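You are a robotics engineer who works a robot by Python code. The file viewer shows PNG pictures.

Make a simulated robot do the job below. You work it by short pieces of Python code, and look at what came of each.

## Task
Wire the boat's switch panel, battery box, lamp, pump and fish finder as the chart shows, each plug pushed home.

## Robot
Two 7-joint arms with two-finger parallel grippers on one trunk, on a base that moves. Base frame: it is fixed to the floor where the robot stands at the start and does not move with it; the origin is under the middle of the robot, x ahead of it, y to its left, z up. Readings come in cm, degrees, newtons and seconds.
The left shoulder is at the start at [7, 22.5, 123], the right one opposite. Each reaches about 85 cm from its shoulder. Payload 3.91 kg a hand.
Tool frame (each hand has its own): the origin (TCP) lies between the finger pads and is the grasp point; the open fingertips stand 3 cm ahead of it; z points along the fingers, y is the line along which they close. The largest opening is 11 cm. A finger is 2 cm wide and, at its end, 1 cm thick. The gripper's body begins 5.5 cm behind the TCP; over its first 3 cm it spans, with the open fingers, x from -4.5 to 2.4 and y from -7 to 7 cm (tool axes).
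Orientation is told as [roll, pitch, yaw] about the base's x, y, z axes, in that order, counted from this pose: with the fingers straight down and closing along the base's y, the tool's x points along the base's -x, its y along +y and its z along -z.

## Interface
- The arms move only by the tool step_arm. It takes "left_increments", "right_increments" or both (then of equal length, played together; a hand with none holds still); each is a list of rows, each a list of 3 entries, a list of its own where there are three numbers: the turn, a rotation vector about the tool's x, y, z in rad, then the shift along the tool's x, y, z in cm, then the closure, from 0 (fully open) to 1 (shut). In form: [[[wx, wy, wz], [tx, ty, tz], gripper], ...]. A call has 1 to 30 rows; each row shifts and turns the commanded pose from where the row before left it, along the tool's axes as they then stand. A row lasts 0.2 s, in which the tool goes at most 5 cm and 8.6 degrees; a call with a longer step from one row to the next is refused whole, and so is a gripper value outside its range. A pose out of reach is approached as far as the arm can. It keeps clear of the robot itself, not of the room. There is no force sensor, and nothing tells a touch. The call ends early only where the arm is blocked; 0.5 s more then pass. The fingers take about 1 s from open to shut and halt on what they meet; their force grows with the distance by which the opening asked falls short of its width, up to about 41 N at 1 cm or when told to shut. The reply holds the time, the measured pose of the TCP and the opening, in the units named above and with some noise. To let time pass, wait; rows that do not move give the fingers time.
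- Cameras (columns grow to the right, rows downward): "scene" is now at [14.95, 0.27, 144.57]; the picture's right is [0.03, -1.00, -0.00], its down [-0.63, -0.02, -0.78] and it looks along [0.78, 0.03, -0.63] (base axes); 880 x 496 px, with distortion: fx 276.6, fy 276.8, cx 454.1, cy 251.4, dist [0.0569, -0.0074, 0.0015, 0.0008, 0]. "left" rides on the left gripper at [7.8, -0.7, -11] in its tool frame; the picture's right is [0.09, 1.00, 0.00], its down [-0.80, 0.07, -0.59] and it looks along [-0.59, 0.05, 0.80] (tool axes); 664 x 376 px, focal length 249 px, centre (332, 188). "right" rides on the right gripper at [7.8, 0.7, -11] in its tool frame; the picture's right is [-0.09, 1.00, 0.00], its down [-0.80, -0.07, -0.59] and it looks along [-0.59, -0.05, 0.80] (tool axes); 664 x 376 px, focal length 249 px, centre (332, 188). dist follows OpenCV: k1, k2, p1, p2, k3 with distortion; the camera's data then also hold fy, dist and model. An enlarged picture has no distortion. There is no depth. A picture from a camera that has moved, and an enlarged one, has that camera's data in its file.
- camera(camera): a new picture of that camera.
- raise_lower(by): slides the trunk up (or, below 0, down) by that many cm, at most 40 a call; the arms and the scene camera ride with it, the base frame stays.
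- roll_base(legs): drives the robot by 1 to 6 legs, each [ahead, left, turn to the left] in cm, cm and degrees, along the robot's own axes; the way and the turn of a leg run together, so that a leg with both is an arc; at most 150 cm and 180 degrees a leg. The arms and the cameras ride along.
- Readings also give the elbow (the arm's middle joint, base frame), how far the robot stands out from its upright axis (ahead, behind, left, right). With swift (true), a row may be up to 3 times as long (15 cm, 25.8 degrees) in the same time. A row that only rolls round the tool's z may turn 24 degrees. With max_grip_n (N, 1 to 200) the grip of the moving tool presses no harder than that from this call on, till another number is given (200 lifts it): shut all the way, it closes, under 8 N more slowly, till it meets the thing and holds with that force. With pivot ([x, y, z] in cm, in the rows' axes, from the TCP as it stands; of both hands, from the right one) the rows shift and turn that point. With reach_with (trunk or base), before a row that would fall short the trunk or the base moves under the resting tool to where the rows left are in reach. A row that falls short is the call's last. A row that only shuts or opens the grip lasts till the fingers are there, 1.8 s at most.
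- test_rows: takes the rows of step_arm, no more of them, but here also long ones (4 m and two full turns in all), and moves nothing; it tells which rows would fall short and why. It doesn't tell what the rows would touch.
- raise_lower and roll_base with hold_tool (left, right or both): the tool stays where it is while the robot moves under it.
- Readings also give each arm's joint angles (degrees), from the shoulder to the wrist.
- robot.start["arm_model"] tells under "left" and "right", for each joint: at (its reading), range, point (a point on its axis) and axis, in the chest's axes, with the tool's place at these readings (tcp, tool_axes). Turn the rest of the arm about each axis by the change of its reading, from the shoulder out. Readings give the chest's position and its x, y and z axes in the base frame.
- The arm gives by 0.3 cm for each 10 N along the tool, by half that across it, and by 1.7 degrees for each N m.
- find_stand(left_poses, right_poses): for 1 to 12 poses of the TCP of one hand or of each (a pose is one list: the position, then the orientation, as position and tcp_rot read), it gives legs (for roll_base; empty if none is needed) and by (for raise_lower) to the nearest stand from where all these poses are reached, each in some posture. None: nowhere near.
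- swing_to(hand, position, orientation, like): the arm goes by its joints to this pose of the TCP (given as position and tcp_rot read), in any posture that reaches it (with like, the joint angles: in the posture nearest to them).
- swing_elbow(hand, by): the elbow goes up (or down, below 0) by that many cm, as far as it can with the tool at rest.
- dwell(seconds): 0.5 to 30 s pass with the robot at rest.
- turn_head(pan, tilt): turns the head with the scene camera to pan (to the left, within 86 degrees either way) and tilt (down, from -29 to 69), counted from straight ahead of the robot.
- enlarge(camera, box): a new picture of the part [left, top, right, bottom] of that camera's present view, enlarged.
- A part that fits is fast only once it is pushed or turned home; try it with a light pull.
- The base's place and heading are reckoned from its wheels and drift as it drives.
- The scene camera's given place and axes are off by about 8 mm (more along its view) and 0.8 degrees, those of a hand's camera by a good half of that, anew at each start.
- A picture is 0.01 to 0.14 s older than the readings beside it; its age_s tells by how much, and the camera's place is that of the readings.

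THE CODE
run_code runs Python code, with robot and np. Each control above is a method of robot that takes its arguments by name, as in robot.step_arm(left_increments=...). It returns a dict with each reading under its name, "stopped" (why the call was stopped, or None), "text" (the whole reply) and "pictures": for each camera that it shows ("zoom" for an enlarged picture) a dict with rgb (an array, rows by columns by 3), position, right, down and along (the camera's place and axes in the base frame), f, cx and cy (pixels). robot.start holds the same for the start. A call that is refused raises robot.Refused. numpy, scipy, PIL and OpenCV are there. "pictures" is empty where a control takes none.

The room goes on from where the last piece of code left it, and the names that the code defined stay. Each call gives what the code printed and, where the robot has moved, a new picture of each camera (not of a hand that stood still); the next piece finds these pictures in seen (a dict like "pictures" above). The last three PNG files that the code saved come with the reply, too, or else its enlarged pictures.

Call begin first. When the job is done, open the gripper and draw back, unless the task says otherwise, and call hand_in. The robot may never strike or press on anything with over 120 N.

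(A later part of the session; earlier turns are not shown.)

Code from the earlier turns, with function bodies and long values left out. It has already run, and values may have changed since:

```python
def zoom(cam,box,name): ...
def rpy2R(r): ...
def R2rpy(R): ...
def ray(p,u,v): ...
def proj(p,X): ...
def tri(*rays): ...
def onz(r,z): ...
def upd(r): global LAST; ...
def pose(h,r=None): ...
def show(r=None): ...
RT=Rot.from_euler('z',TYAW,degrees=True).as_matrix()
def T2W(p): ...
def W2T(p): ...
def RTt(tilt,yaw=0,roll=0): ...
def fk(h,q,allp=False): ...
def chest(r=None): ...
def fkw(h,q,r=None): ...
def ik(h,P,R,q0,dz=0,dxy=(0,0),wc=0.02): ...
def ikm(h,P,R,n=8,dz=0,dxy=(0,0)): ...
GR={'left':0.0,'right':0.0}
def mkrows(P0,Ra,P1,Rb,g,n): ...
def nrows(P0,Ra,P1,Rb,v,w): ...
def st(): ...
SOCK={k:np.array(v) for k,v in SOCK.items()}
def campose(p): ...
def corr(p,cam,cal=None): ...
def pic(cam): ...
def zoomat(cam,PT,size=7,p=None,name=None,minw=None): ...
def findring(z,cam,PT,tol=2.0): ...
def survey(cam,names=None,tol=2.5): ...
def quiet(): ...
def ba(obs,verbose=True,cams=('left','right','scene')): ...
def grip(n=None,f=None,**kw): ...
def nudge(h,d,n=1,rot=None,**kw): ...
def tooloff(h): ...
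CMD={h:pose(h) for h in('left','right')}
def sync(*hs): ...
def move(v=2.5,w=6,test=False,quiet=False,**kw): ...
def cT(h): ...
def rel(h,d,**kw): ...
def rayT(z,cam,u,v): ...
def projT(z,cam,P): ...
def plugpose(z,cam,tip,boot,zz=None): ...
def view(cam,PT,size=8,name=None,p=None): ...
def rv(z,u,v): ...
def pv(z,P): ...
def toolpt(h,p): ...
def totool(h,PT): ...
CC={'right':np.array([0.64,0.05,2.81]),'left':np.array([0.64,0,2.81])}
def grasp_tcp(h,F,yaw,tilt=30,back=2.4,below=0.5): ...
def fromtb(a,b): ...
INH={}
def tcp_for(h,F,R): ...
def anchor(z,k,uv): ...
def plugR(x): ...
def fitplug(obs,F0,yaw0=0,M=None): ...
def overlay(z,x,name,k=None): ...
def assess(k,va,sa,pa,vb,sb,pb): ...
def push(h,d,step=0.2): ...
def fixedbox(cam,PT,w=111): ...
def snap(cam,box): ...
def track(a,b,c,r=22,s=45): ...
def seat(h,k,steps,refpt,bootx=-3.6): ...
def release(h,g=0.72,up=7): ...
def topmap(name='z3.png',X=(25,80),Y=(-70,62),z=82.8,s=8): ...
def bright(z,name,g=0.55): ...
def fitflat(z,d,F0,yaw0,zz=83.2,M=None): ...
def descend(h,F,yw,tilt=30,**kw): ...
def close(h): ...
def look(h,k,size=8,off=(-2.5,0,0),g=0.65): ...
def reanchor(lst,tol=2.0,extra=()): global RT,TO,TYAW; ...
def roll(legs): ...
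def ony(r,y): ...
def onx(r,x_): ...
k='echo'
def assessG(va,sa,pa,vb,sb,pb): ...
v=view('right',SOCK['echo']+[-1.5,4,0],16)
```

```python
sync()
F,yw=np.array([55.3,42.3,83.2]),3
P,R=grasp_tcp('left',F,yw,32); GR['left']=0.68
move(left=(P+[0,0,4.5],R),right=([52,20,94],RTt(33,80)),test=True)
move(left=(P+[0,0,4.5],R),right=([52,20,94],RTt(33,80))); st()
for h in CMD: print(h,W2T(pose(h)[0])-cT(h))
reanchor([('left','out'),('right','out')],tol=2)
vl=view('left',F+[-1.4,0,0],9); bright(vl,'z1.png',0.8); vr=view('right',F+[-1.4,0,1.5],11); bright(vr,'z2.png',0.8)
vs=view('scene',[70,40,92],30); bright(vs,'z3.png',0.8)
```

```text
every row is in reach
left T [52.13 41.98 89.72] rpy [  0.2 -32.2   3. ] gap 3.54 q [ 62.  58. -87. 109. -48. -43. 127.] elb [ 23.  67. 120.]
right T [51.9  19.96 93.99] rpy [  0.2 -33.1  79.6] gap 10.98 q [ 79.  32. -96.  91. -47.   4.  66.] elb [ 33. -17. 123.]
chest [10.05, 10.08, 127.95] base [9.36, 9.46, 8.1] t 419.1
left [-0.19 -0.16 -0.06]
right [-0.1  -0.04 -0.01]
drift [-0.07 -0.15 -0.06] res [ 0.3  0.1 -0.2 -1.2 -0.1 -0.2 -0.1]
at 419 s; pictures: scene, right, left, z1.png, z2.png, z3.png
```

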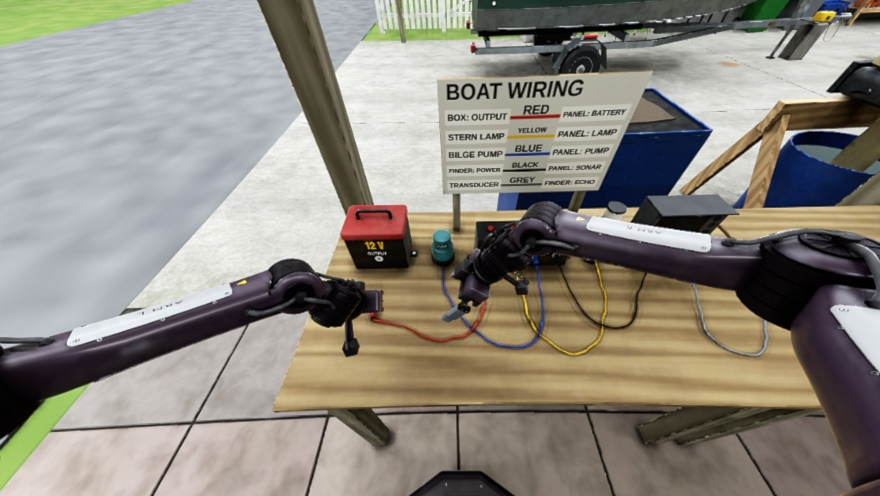

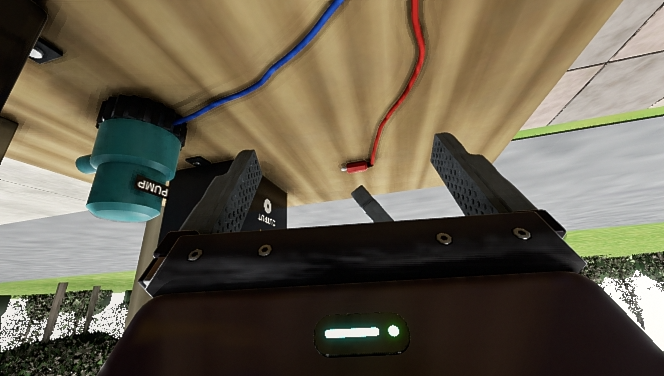

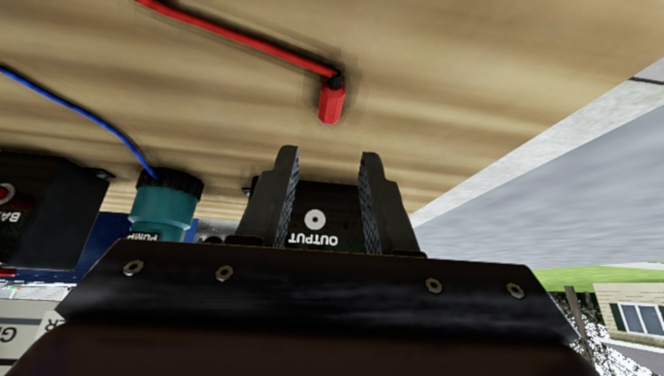

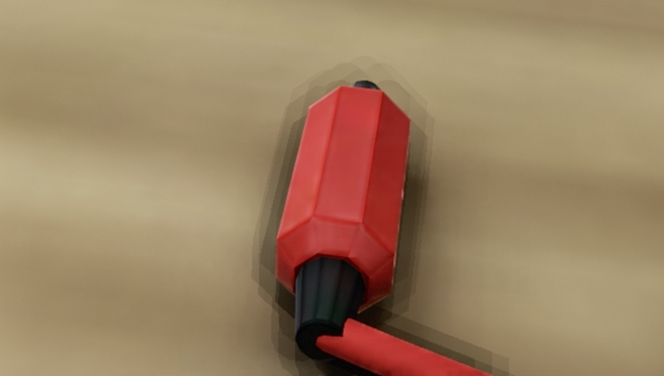

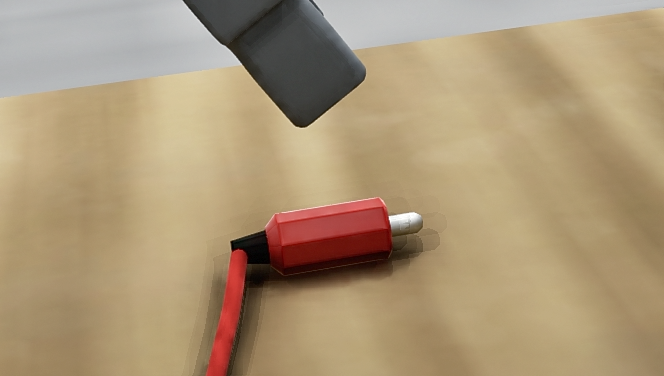

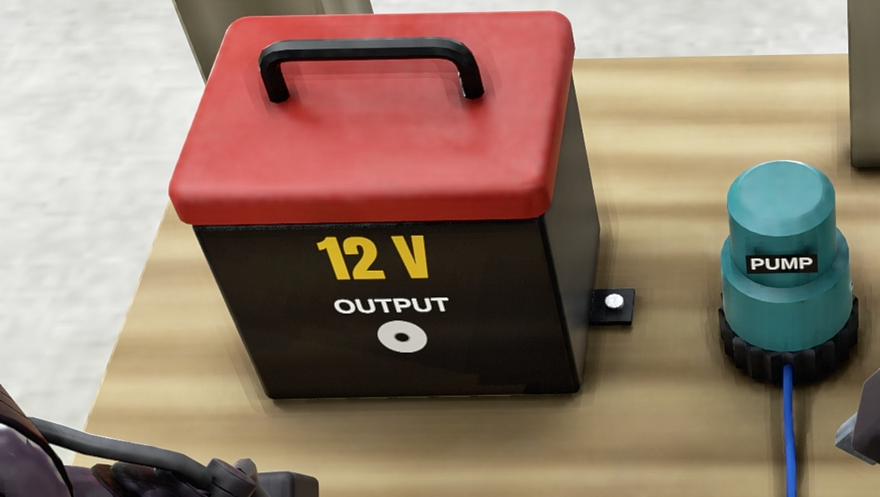

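```python
x=fitplug([(vl,dict(fl=(341,86),fr=(383,90),rl=(312,218),rr=(361,223),fl2=(309,106),fr2=(410,121),rl2=(277,238),rr2=(394,254))),(vr,dict(tip=(423,221),boot=(231,253)))],F); print(x)
o,d=rv(vr,301,128); X=o+d*(cT('left')[1]-0.15-2.4-o[1])/d[1]; print('finger',X,'expected',toolpt('left',CC['left']))
CMD['left']=(CMD['left'][0]+RT@np.array([-.12,-.1,-.03]),CMD['left'][1])
F,yw=np.r_[x[:2],83.2],x[3]
vl=descend('left',F,yw,32); vr=view('right',F+[-1.4,0,.5],9); bright(vr,'z2.png',0.8)
```

```text
res [-1. -2.  0. -0. -0. -3.  1. -1. -1. -1.  1. -2. -2. -0.  1.  1. -4.  7. -2.  6.  0.]
[55.16 42.08 83.2   0.32  0.36  0.81]
finger [53.12 39.79 87.26] expected [52.98 42.37 87.2 ]
lag [-0.07 -0.06 -0.03]
lag [0.08 0.03 0.04]
at 422 s; pictures: scene, left, z1.png, z2.png
```

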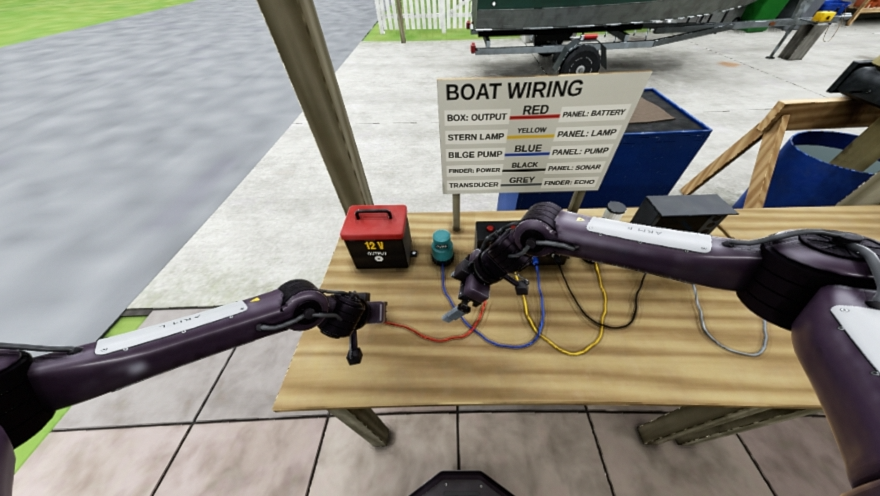

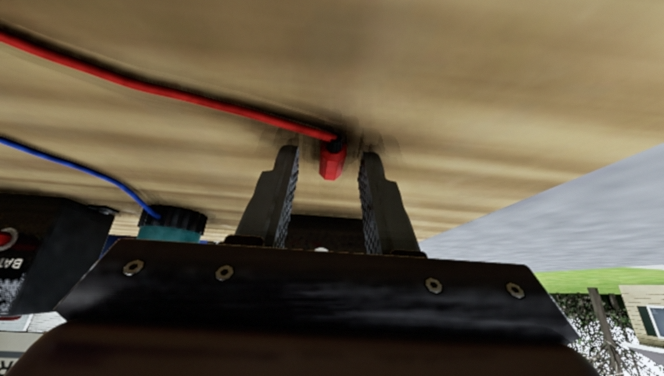

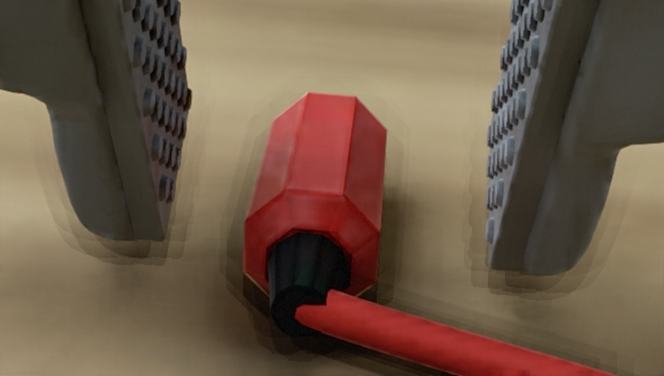

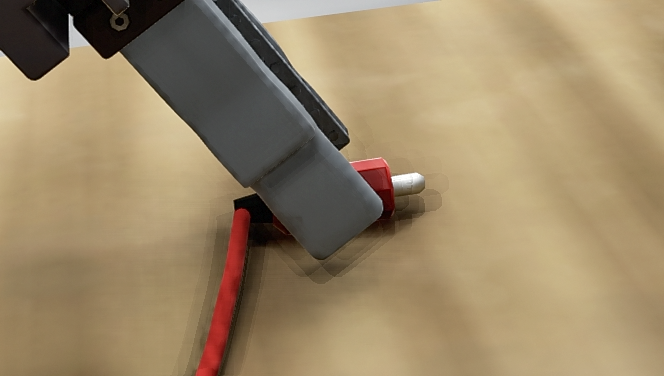

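```python
rel('left',[-0.3,0.13,-0.1],v=0.3)
close('left')
INH['left']=CC['left']+(RT.T@RTt(32,0)).T@np.array([2.5,0,0.45])
rel('left',[0,0,1],v=0.6); rel('left',[2,0,3.3],v=1.5)
k='out'; R=RTt(32,0)
move(right=([57.5,25,93],RTt(35,74)),test=True); move(right=([57.5,25,93],RTt(35,74)))
move(left=(tcp_for('left',SOCK[k]-[2.8,0,0],R),R),v=1); st()
va,vb=look('left',k,g=0.8); print(pv(va,SOCK[k]),pv(vb,SOCK[k]))
```

```text
gap 1.95 10.98
gap 1.35 10.98
every row is in reach
OFF right [ 0.11 -0.34  0.1 ] 0.3059604046002532
left T [62.9  42.41 89.8 ] rpy [ -0.  -31.8   0. ] gap 1.35 q [ 67.  46. -85.  86. -47. -32. 115.] elb [ 28.  63. 120.]
right T [57.6  24.64 93.14] rpy [  0.2 -35.1  73.7] gap 10.98 q [ 77.  20. -95.  74. -45.   4.  68.] elb [ 35. -11. 122.]
chest [10.13, 9.96, 127.97] base [9.36, 9.46, 8.1] t 430.2
[342.93 107.  ] [427.74 165.97]
at 430 s; pictures: scene, right, left, z1.png, z2.png
```

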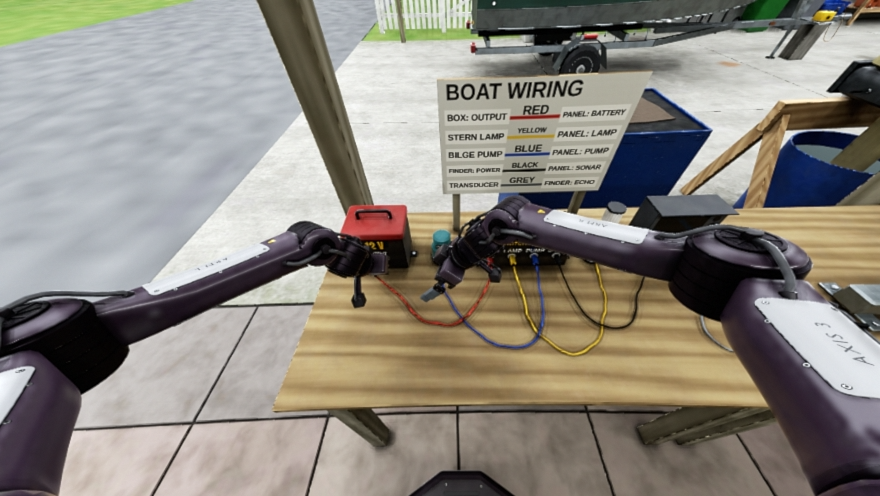

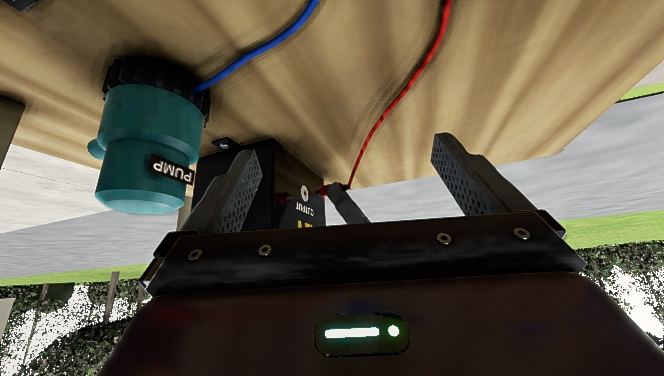

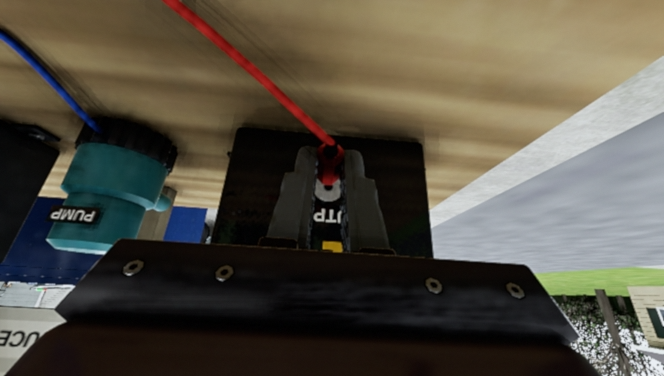

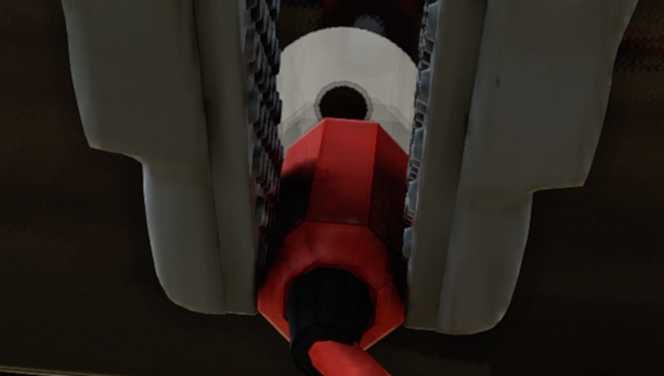

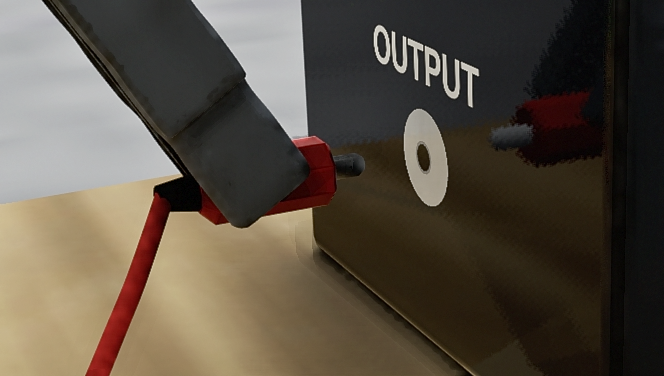

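```python
x,e=assess(k,va,(343,106),dict(fl=(325,118),fr=(377,122),rl=(306,221),rr=(368,226)),vb,(425,157),dict(tip=(365,164),boot=(155,198)))
assert abs(e[1])<.6 and abs(e[2])<.5
rel('left',[-e[0]-0.4,-e[1],-e[2]],v=0.5)
va,vb=look('left',k,off=(-1.5,0,0),g=0.8)
```

```text
res [-0. -0.  1. -0. -1. -0.  0. -0. -3.  1.  2.  1. -0.]
F-sock [-2.63 -0.22  0.15] tip-sock [-1.68 -0.21  0.14] yaw,pitch,roll [ 0.3 -0.3 -0.1]
at 431 s; pictures: scene, left, z1.png, z2.png
```

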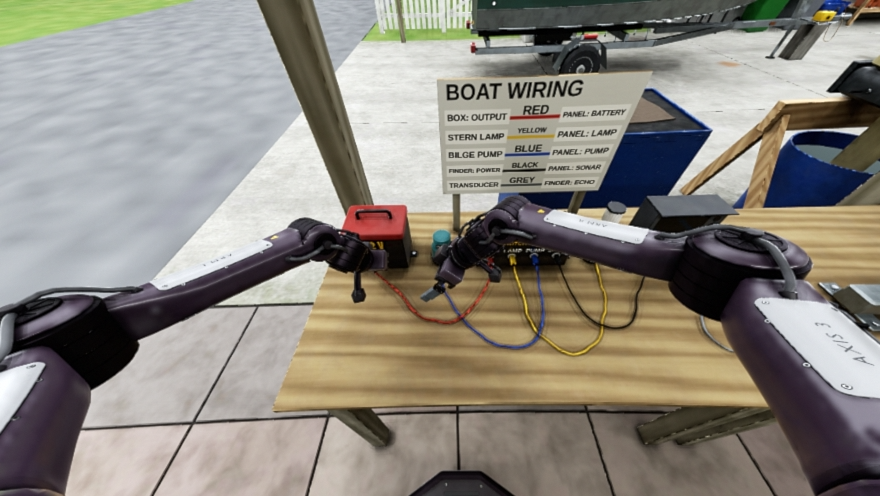

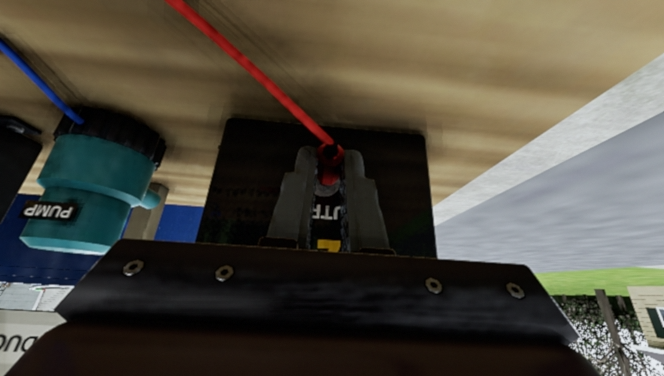

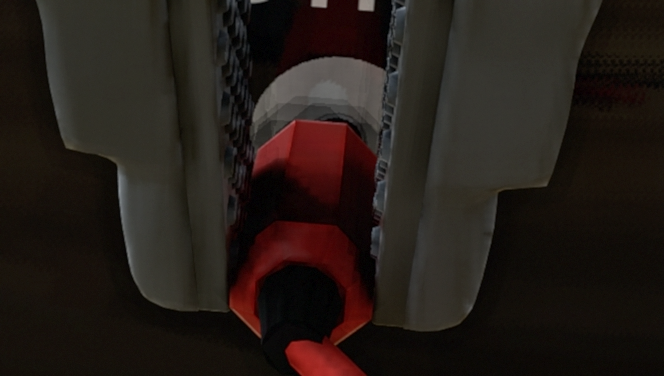

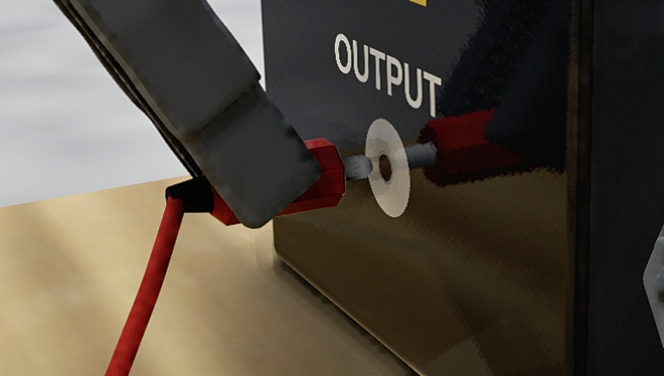

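```python
x,e=assess(k,va,(331,140),dict(fl=(296,120),fr=(348,124),rl=(277,222),rr=(339,227)),vb,(387,167),dict(tip=(373,166),boot=(167,199)))
assert abs(e[1])<.25 and abs(e[2])<.25
rel('left',[0.15,-e[1]*0.8,-e[2]*0.8],v=0.3)
push('left',-e[0]+0.2)
seat('left',k,[0.3,0.3,0.3],SOCK[k]+[0,0,2.2],bootx=-4.4)
```

```text
res [ 0. -0.  1.  0. -0. -1. -1. -1. -3.  1.  2.  2. -0.]
F-sock [-1.34  0.08  0.05] tip-sock [-0.39  0.08  0.05] yaw,pitch,roll [ 0.2 -0.1 -0. ]
lag [-0.01 -0.22  0.2 ] rot [ 0.   0.5 -0.1] gap 1.35
lag [-0.37 -0.18  0.01] rot [ 0.   0.7 -0.4] gap 1.35
  step 0.3 plug moved in by mm 1.61
lag [-0.28 -0.08  0.06] rot [ 0.1  0.8 -0.3] gap 1.35
  step 0.3 plug moved in by mm 2.78
lag [-0.22 -0.17  0.11] rot [ 0.   0.8 -0.4] gap 1.35
  step 0.3 plug moved in by mm 7.31
at 434 s; pictures: scene, left, z2.png, z1.png
```

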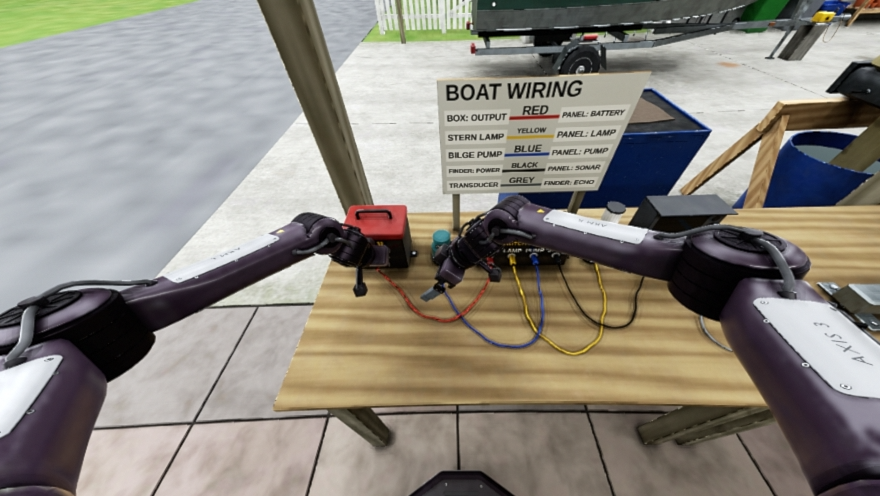

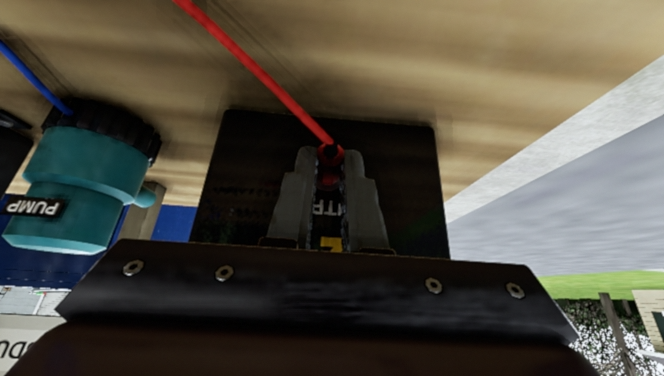

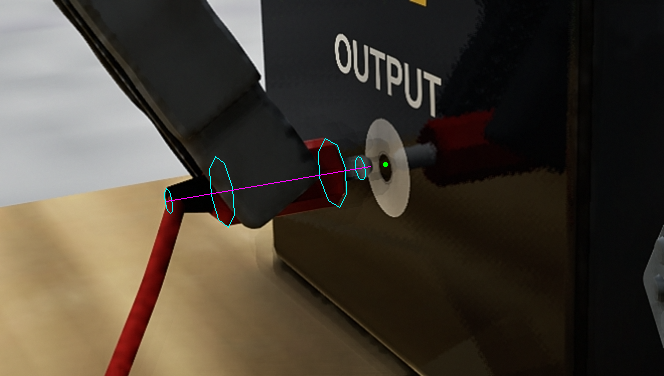

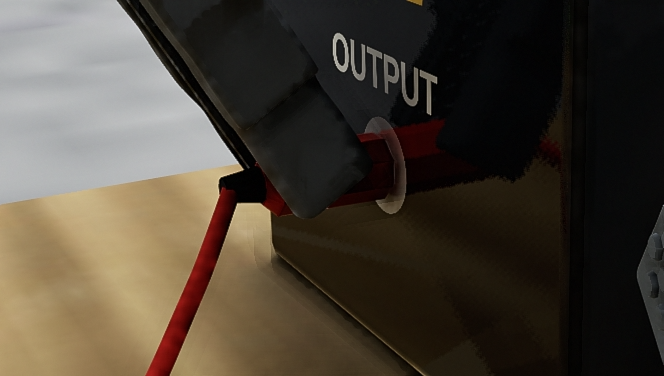

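```python
seat('left',k,[0.2,0.15,-0.5,-0.25,0.55,-0.45],SOCK[k]+[0,0,2.2],bootx=-3.9)
```

```text
lag [-0.41 -0.16  0.12] rot [ 0.   0.9 -0.5] gap 1.35
  step 0.2 plug moved in by mm 0.17
lag [-0.56 -0.17  0.13] rot [ 0.   1.1 -0.3] gap 1.35
  step 0.15 plug moved in by mm 0.2
lag [-0.06 -0.18  0.11] rot [ 0.1  0.9 -0.1] gap 1.35
  step -0.5 plug moved in by mm 0.08
lag [ 0.17 -0.17  0.1 ] rot [ 0.   0.5 -0.4] gap 1.35
  step -0.25 plug moved in by mm -0.03
lag [-0.36 -0.16  0.11] rot [ 0.   0.7 -0.4] gap 1.35
  step 0.55 plug moved in by mm 0.09
lag [ 0.07 -0.18  0.1 ] rot [ 0.   0.6 -0.2] gap 1.35
  step -0.45 plug moved in by mm -0.0
at 439 s; pictures: scene, z1.png
```

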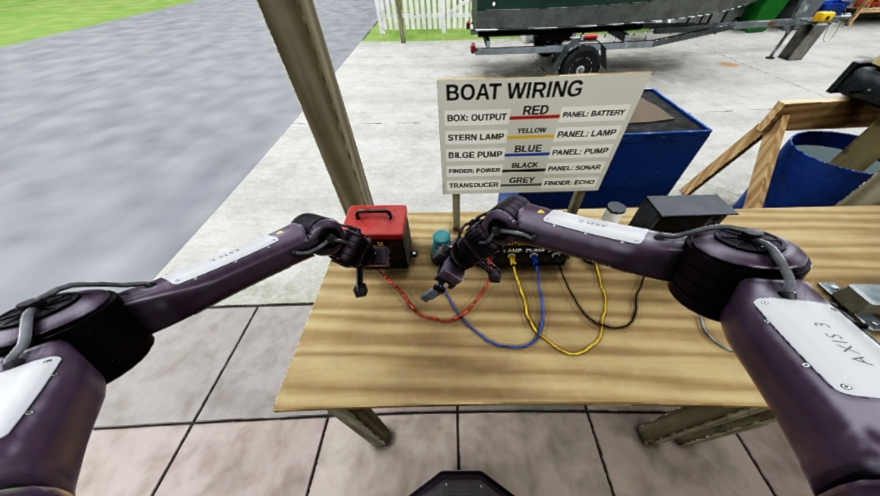

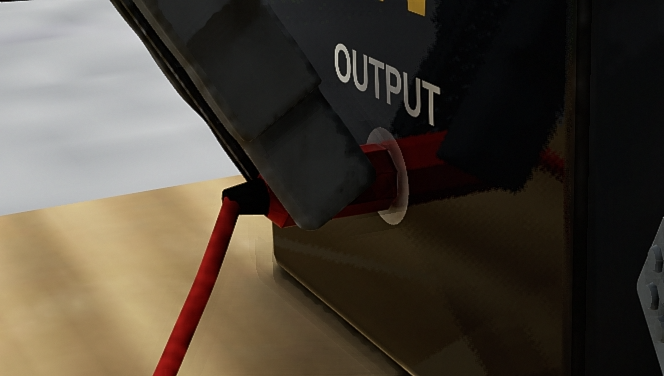

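```python
release('left')
v=view('right',SOCK['out']-[1.5,0,0],8); bright(v,'z1.png',0.7)
GR['left']=0
move(left=([50,48,104],RTt(28,-40)),right=([54,-5,100],RTt(33,72)),v=2.5)
move(right=([56,-22,95],RTt(33,72)),test=True); move(right=([56,-22,95],RTt(33,72)),v=2)
v=view('right',SOCK['pump']+[-1.5,0,0],15); bright(v,'z2.png',0.65)
move(right=([48,-15,101],RTt(25,30)),v=2.5)
move(right=([50,-20,100],RTt(25,-15)),v=2.5)
v=view('right',(SOCK['pow']+SOCK['echo'])/2+[-1.5,0,0],15); bright(v,'z3.png',0.65); st()
```

```text
gap 3.02 10.98
every row is in reach
OFF right [ 0.14 -0.12 -0.36] 0.4283322806072117
OFF right [-0.09 -0.26 -0.23] 0.6499394152315753
left T [ 50.15  47.86 104.19] rpy [  0.2 -27.9 -39.8] gap 10.98 q [ 80.  78. -79. 114. -63.  -0.  86.] elb [ 16.  71. 127.]
right T [ 50.03 -20.18  99.82] rpy [  0.5 -24.8 -15.5] gap 10.98 q [ 83.  79. -90. 109. -65. -20. 130.] elb [ 14. -32. 127.]
chest [9.92, 9.76, 128.0] base [9.36, 9.46, 8.1] t 452.2
at 452 s; pictures: scene, right, left, z1.png, z2.png, z3.png
```

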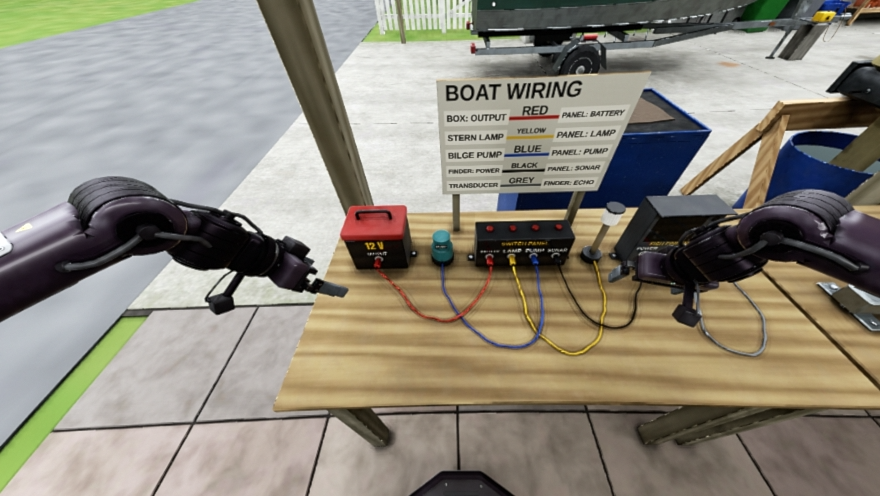

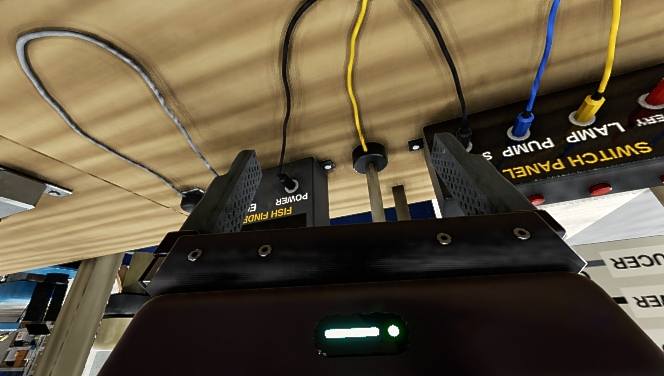

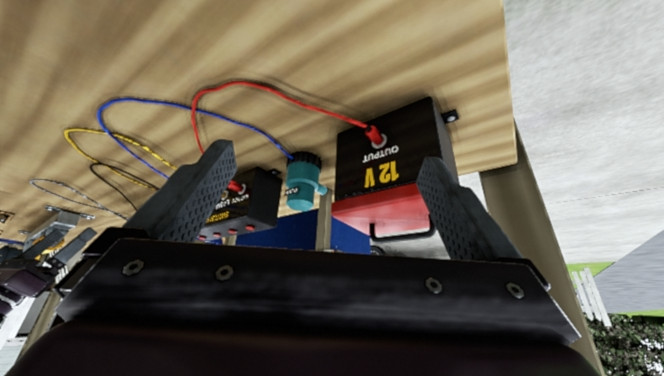

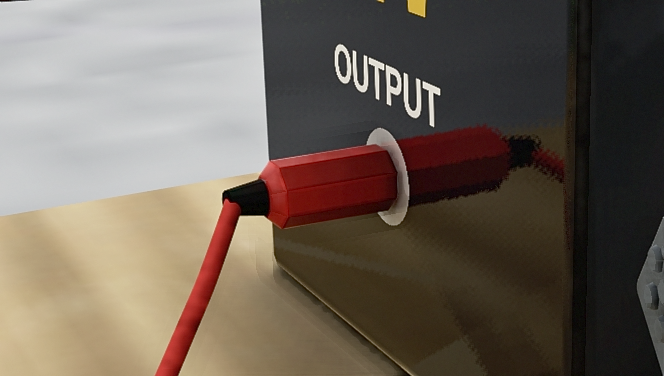

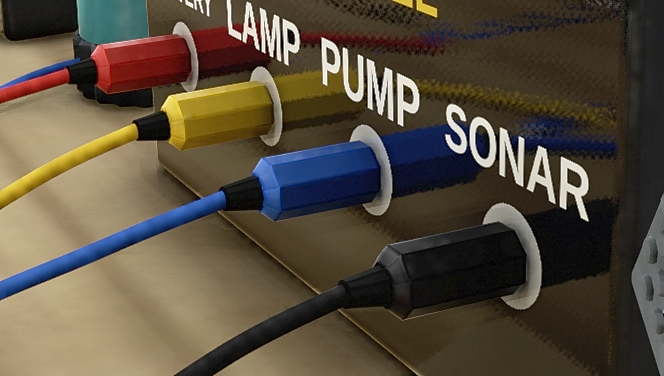

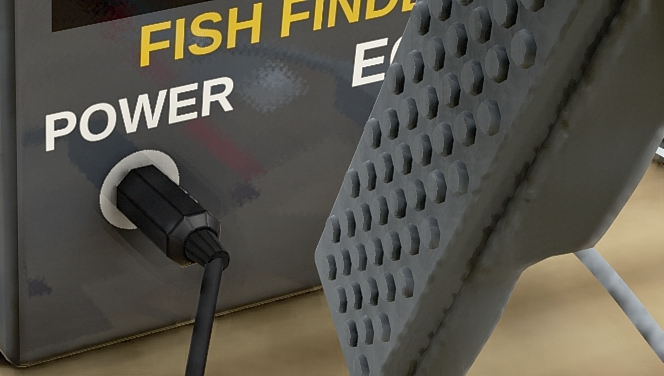

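```python
upd(robot.raise_lower(by=10)); upd(robot.roll_base(legs=[[-14,-20,0]])); upd(robot.dwell(seconds=3)); sync(); st()
a=view('scene',[62,-3,86],120); bright(a,'z1.png',0.85)
a=view('scene',[66,-38,87],22); bright(a,'z2.png',0.7)
a=view('scene',[66,20,87],65); bright(a,'z3.png',0.7)
```

```text
left T [ 35.9   27.84 114.07] rpy [  0.3 -28.  -40.4] gap 10.98 q [ 76.  78. -75. 114. -64.  -1.  86.] elb [  2.  51. 137.]
right T [ 35.33 -40.16 109.67] rpy [  0.5 -25.1 -15.7] gap 10.98 q [ 84.  79. -91. 109. -64. -20. 130.] elb [ -0. -52. 137.]
chest [-1.41, -11.95, 138.16] base [-1.84, -12.1, 7.5] t 459.3
at 459 s; pictures: scene, right, left, z1.png, z2.png, z3.png
```

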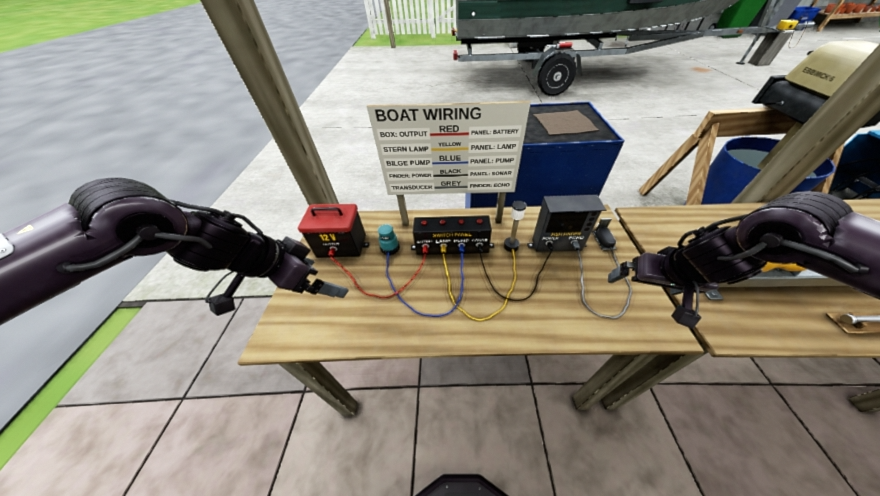

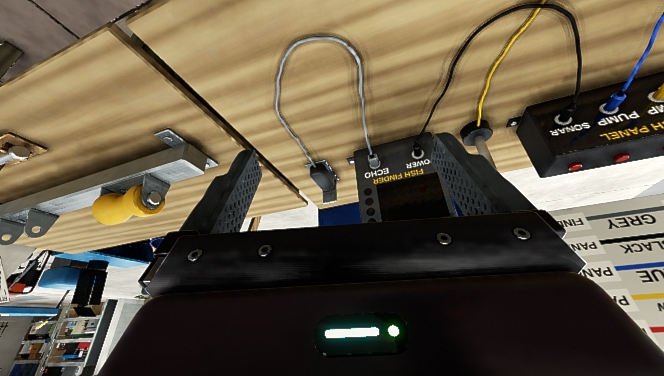

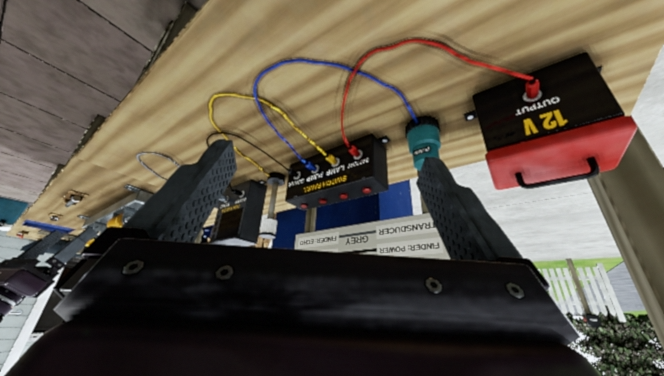

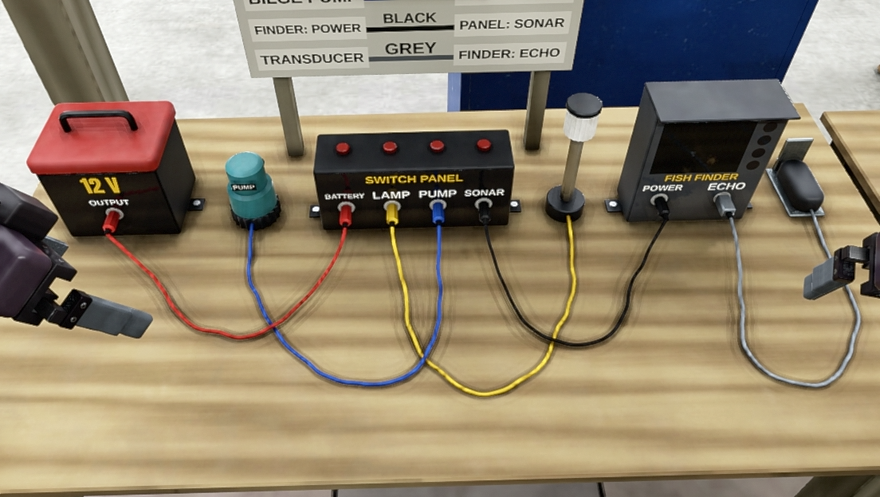

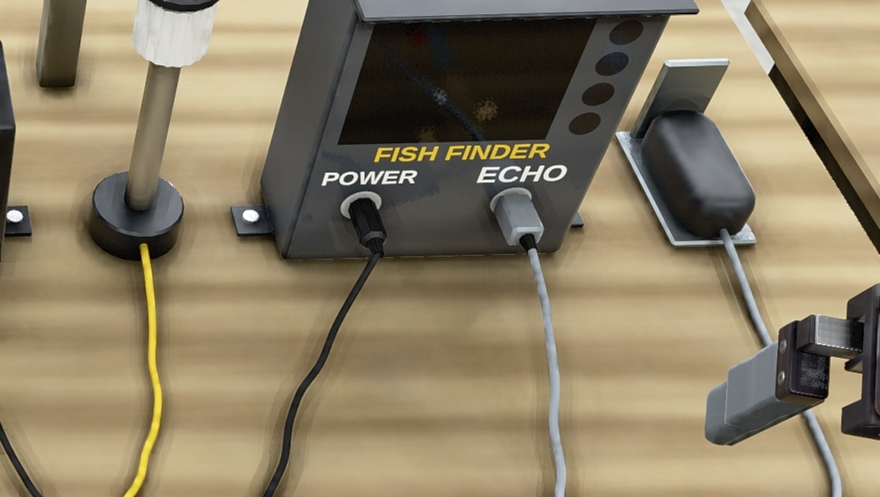

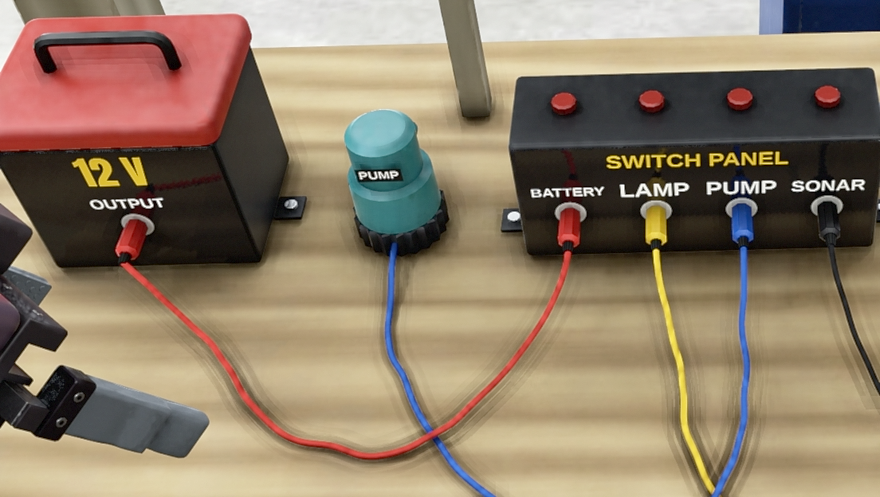

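Request:
hand_in()

```text
Handed in.
```

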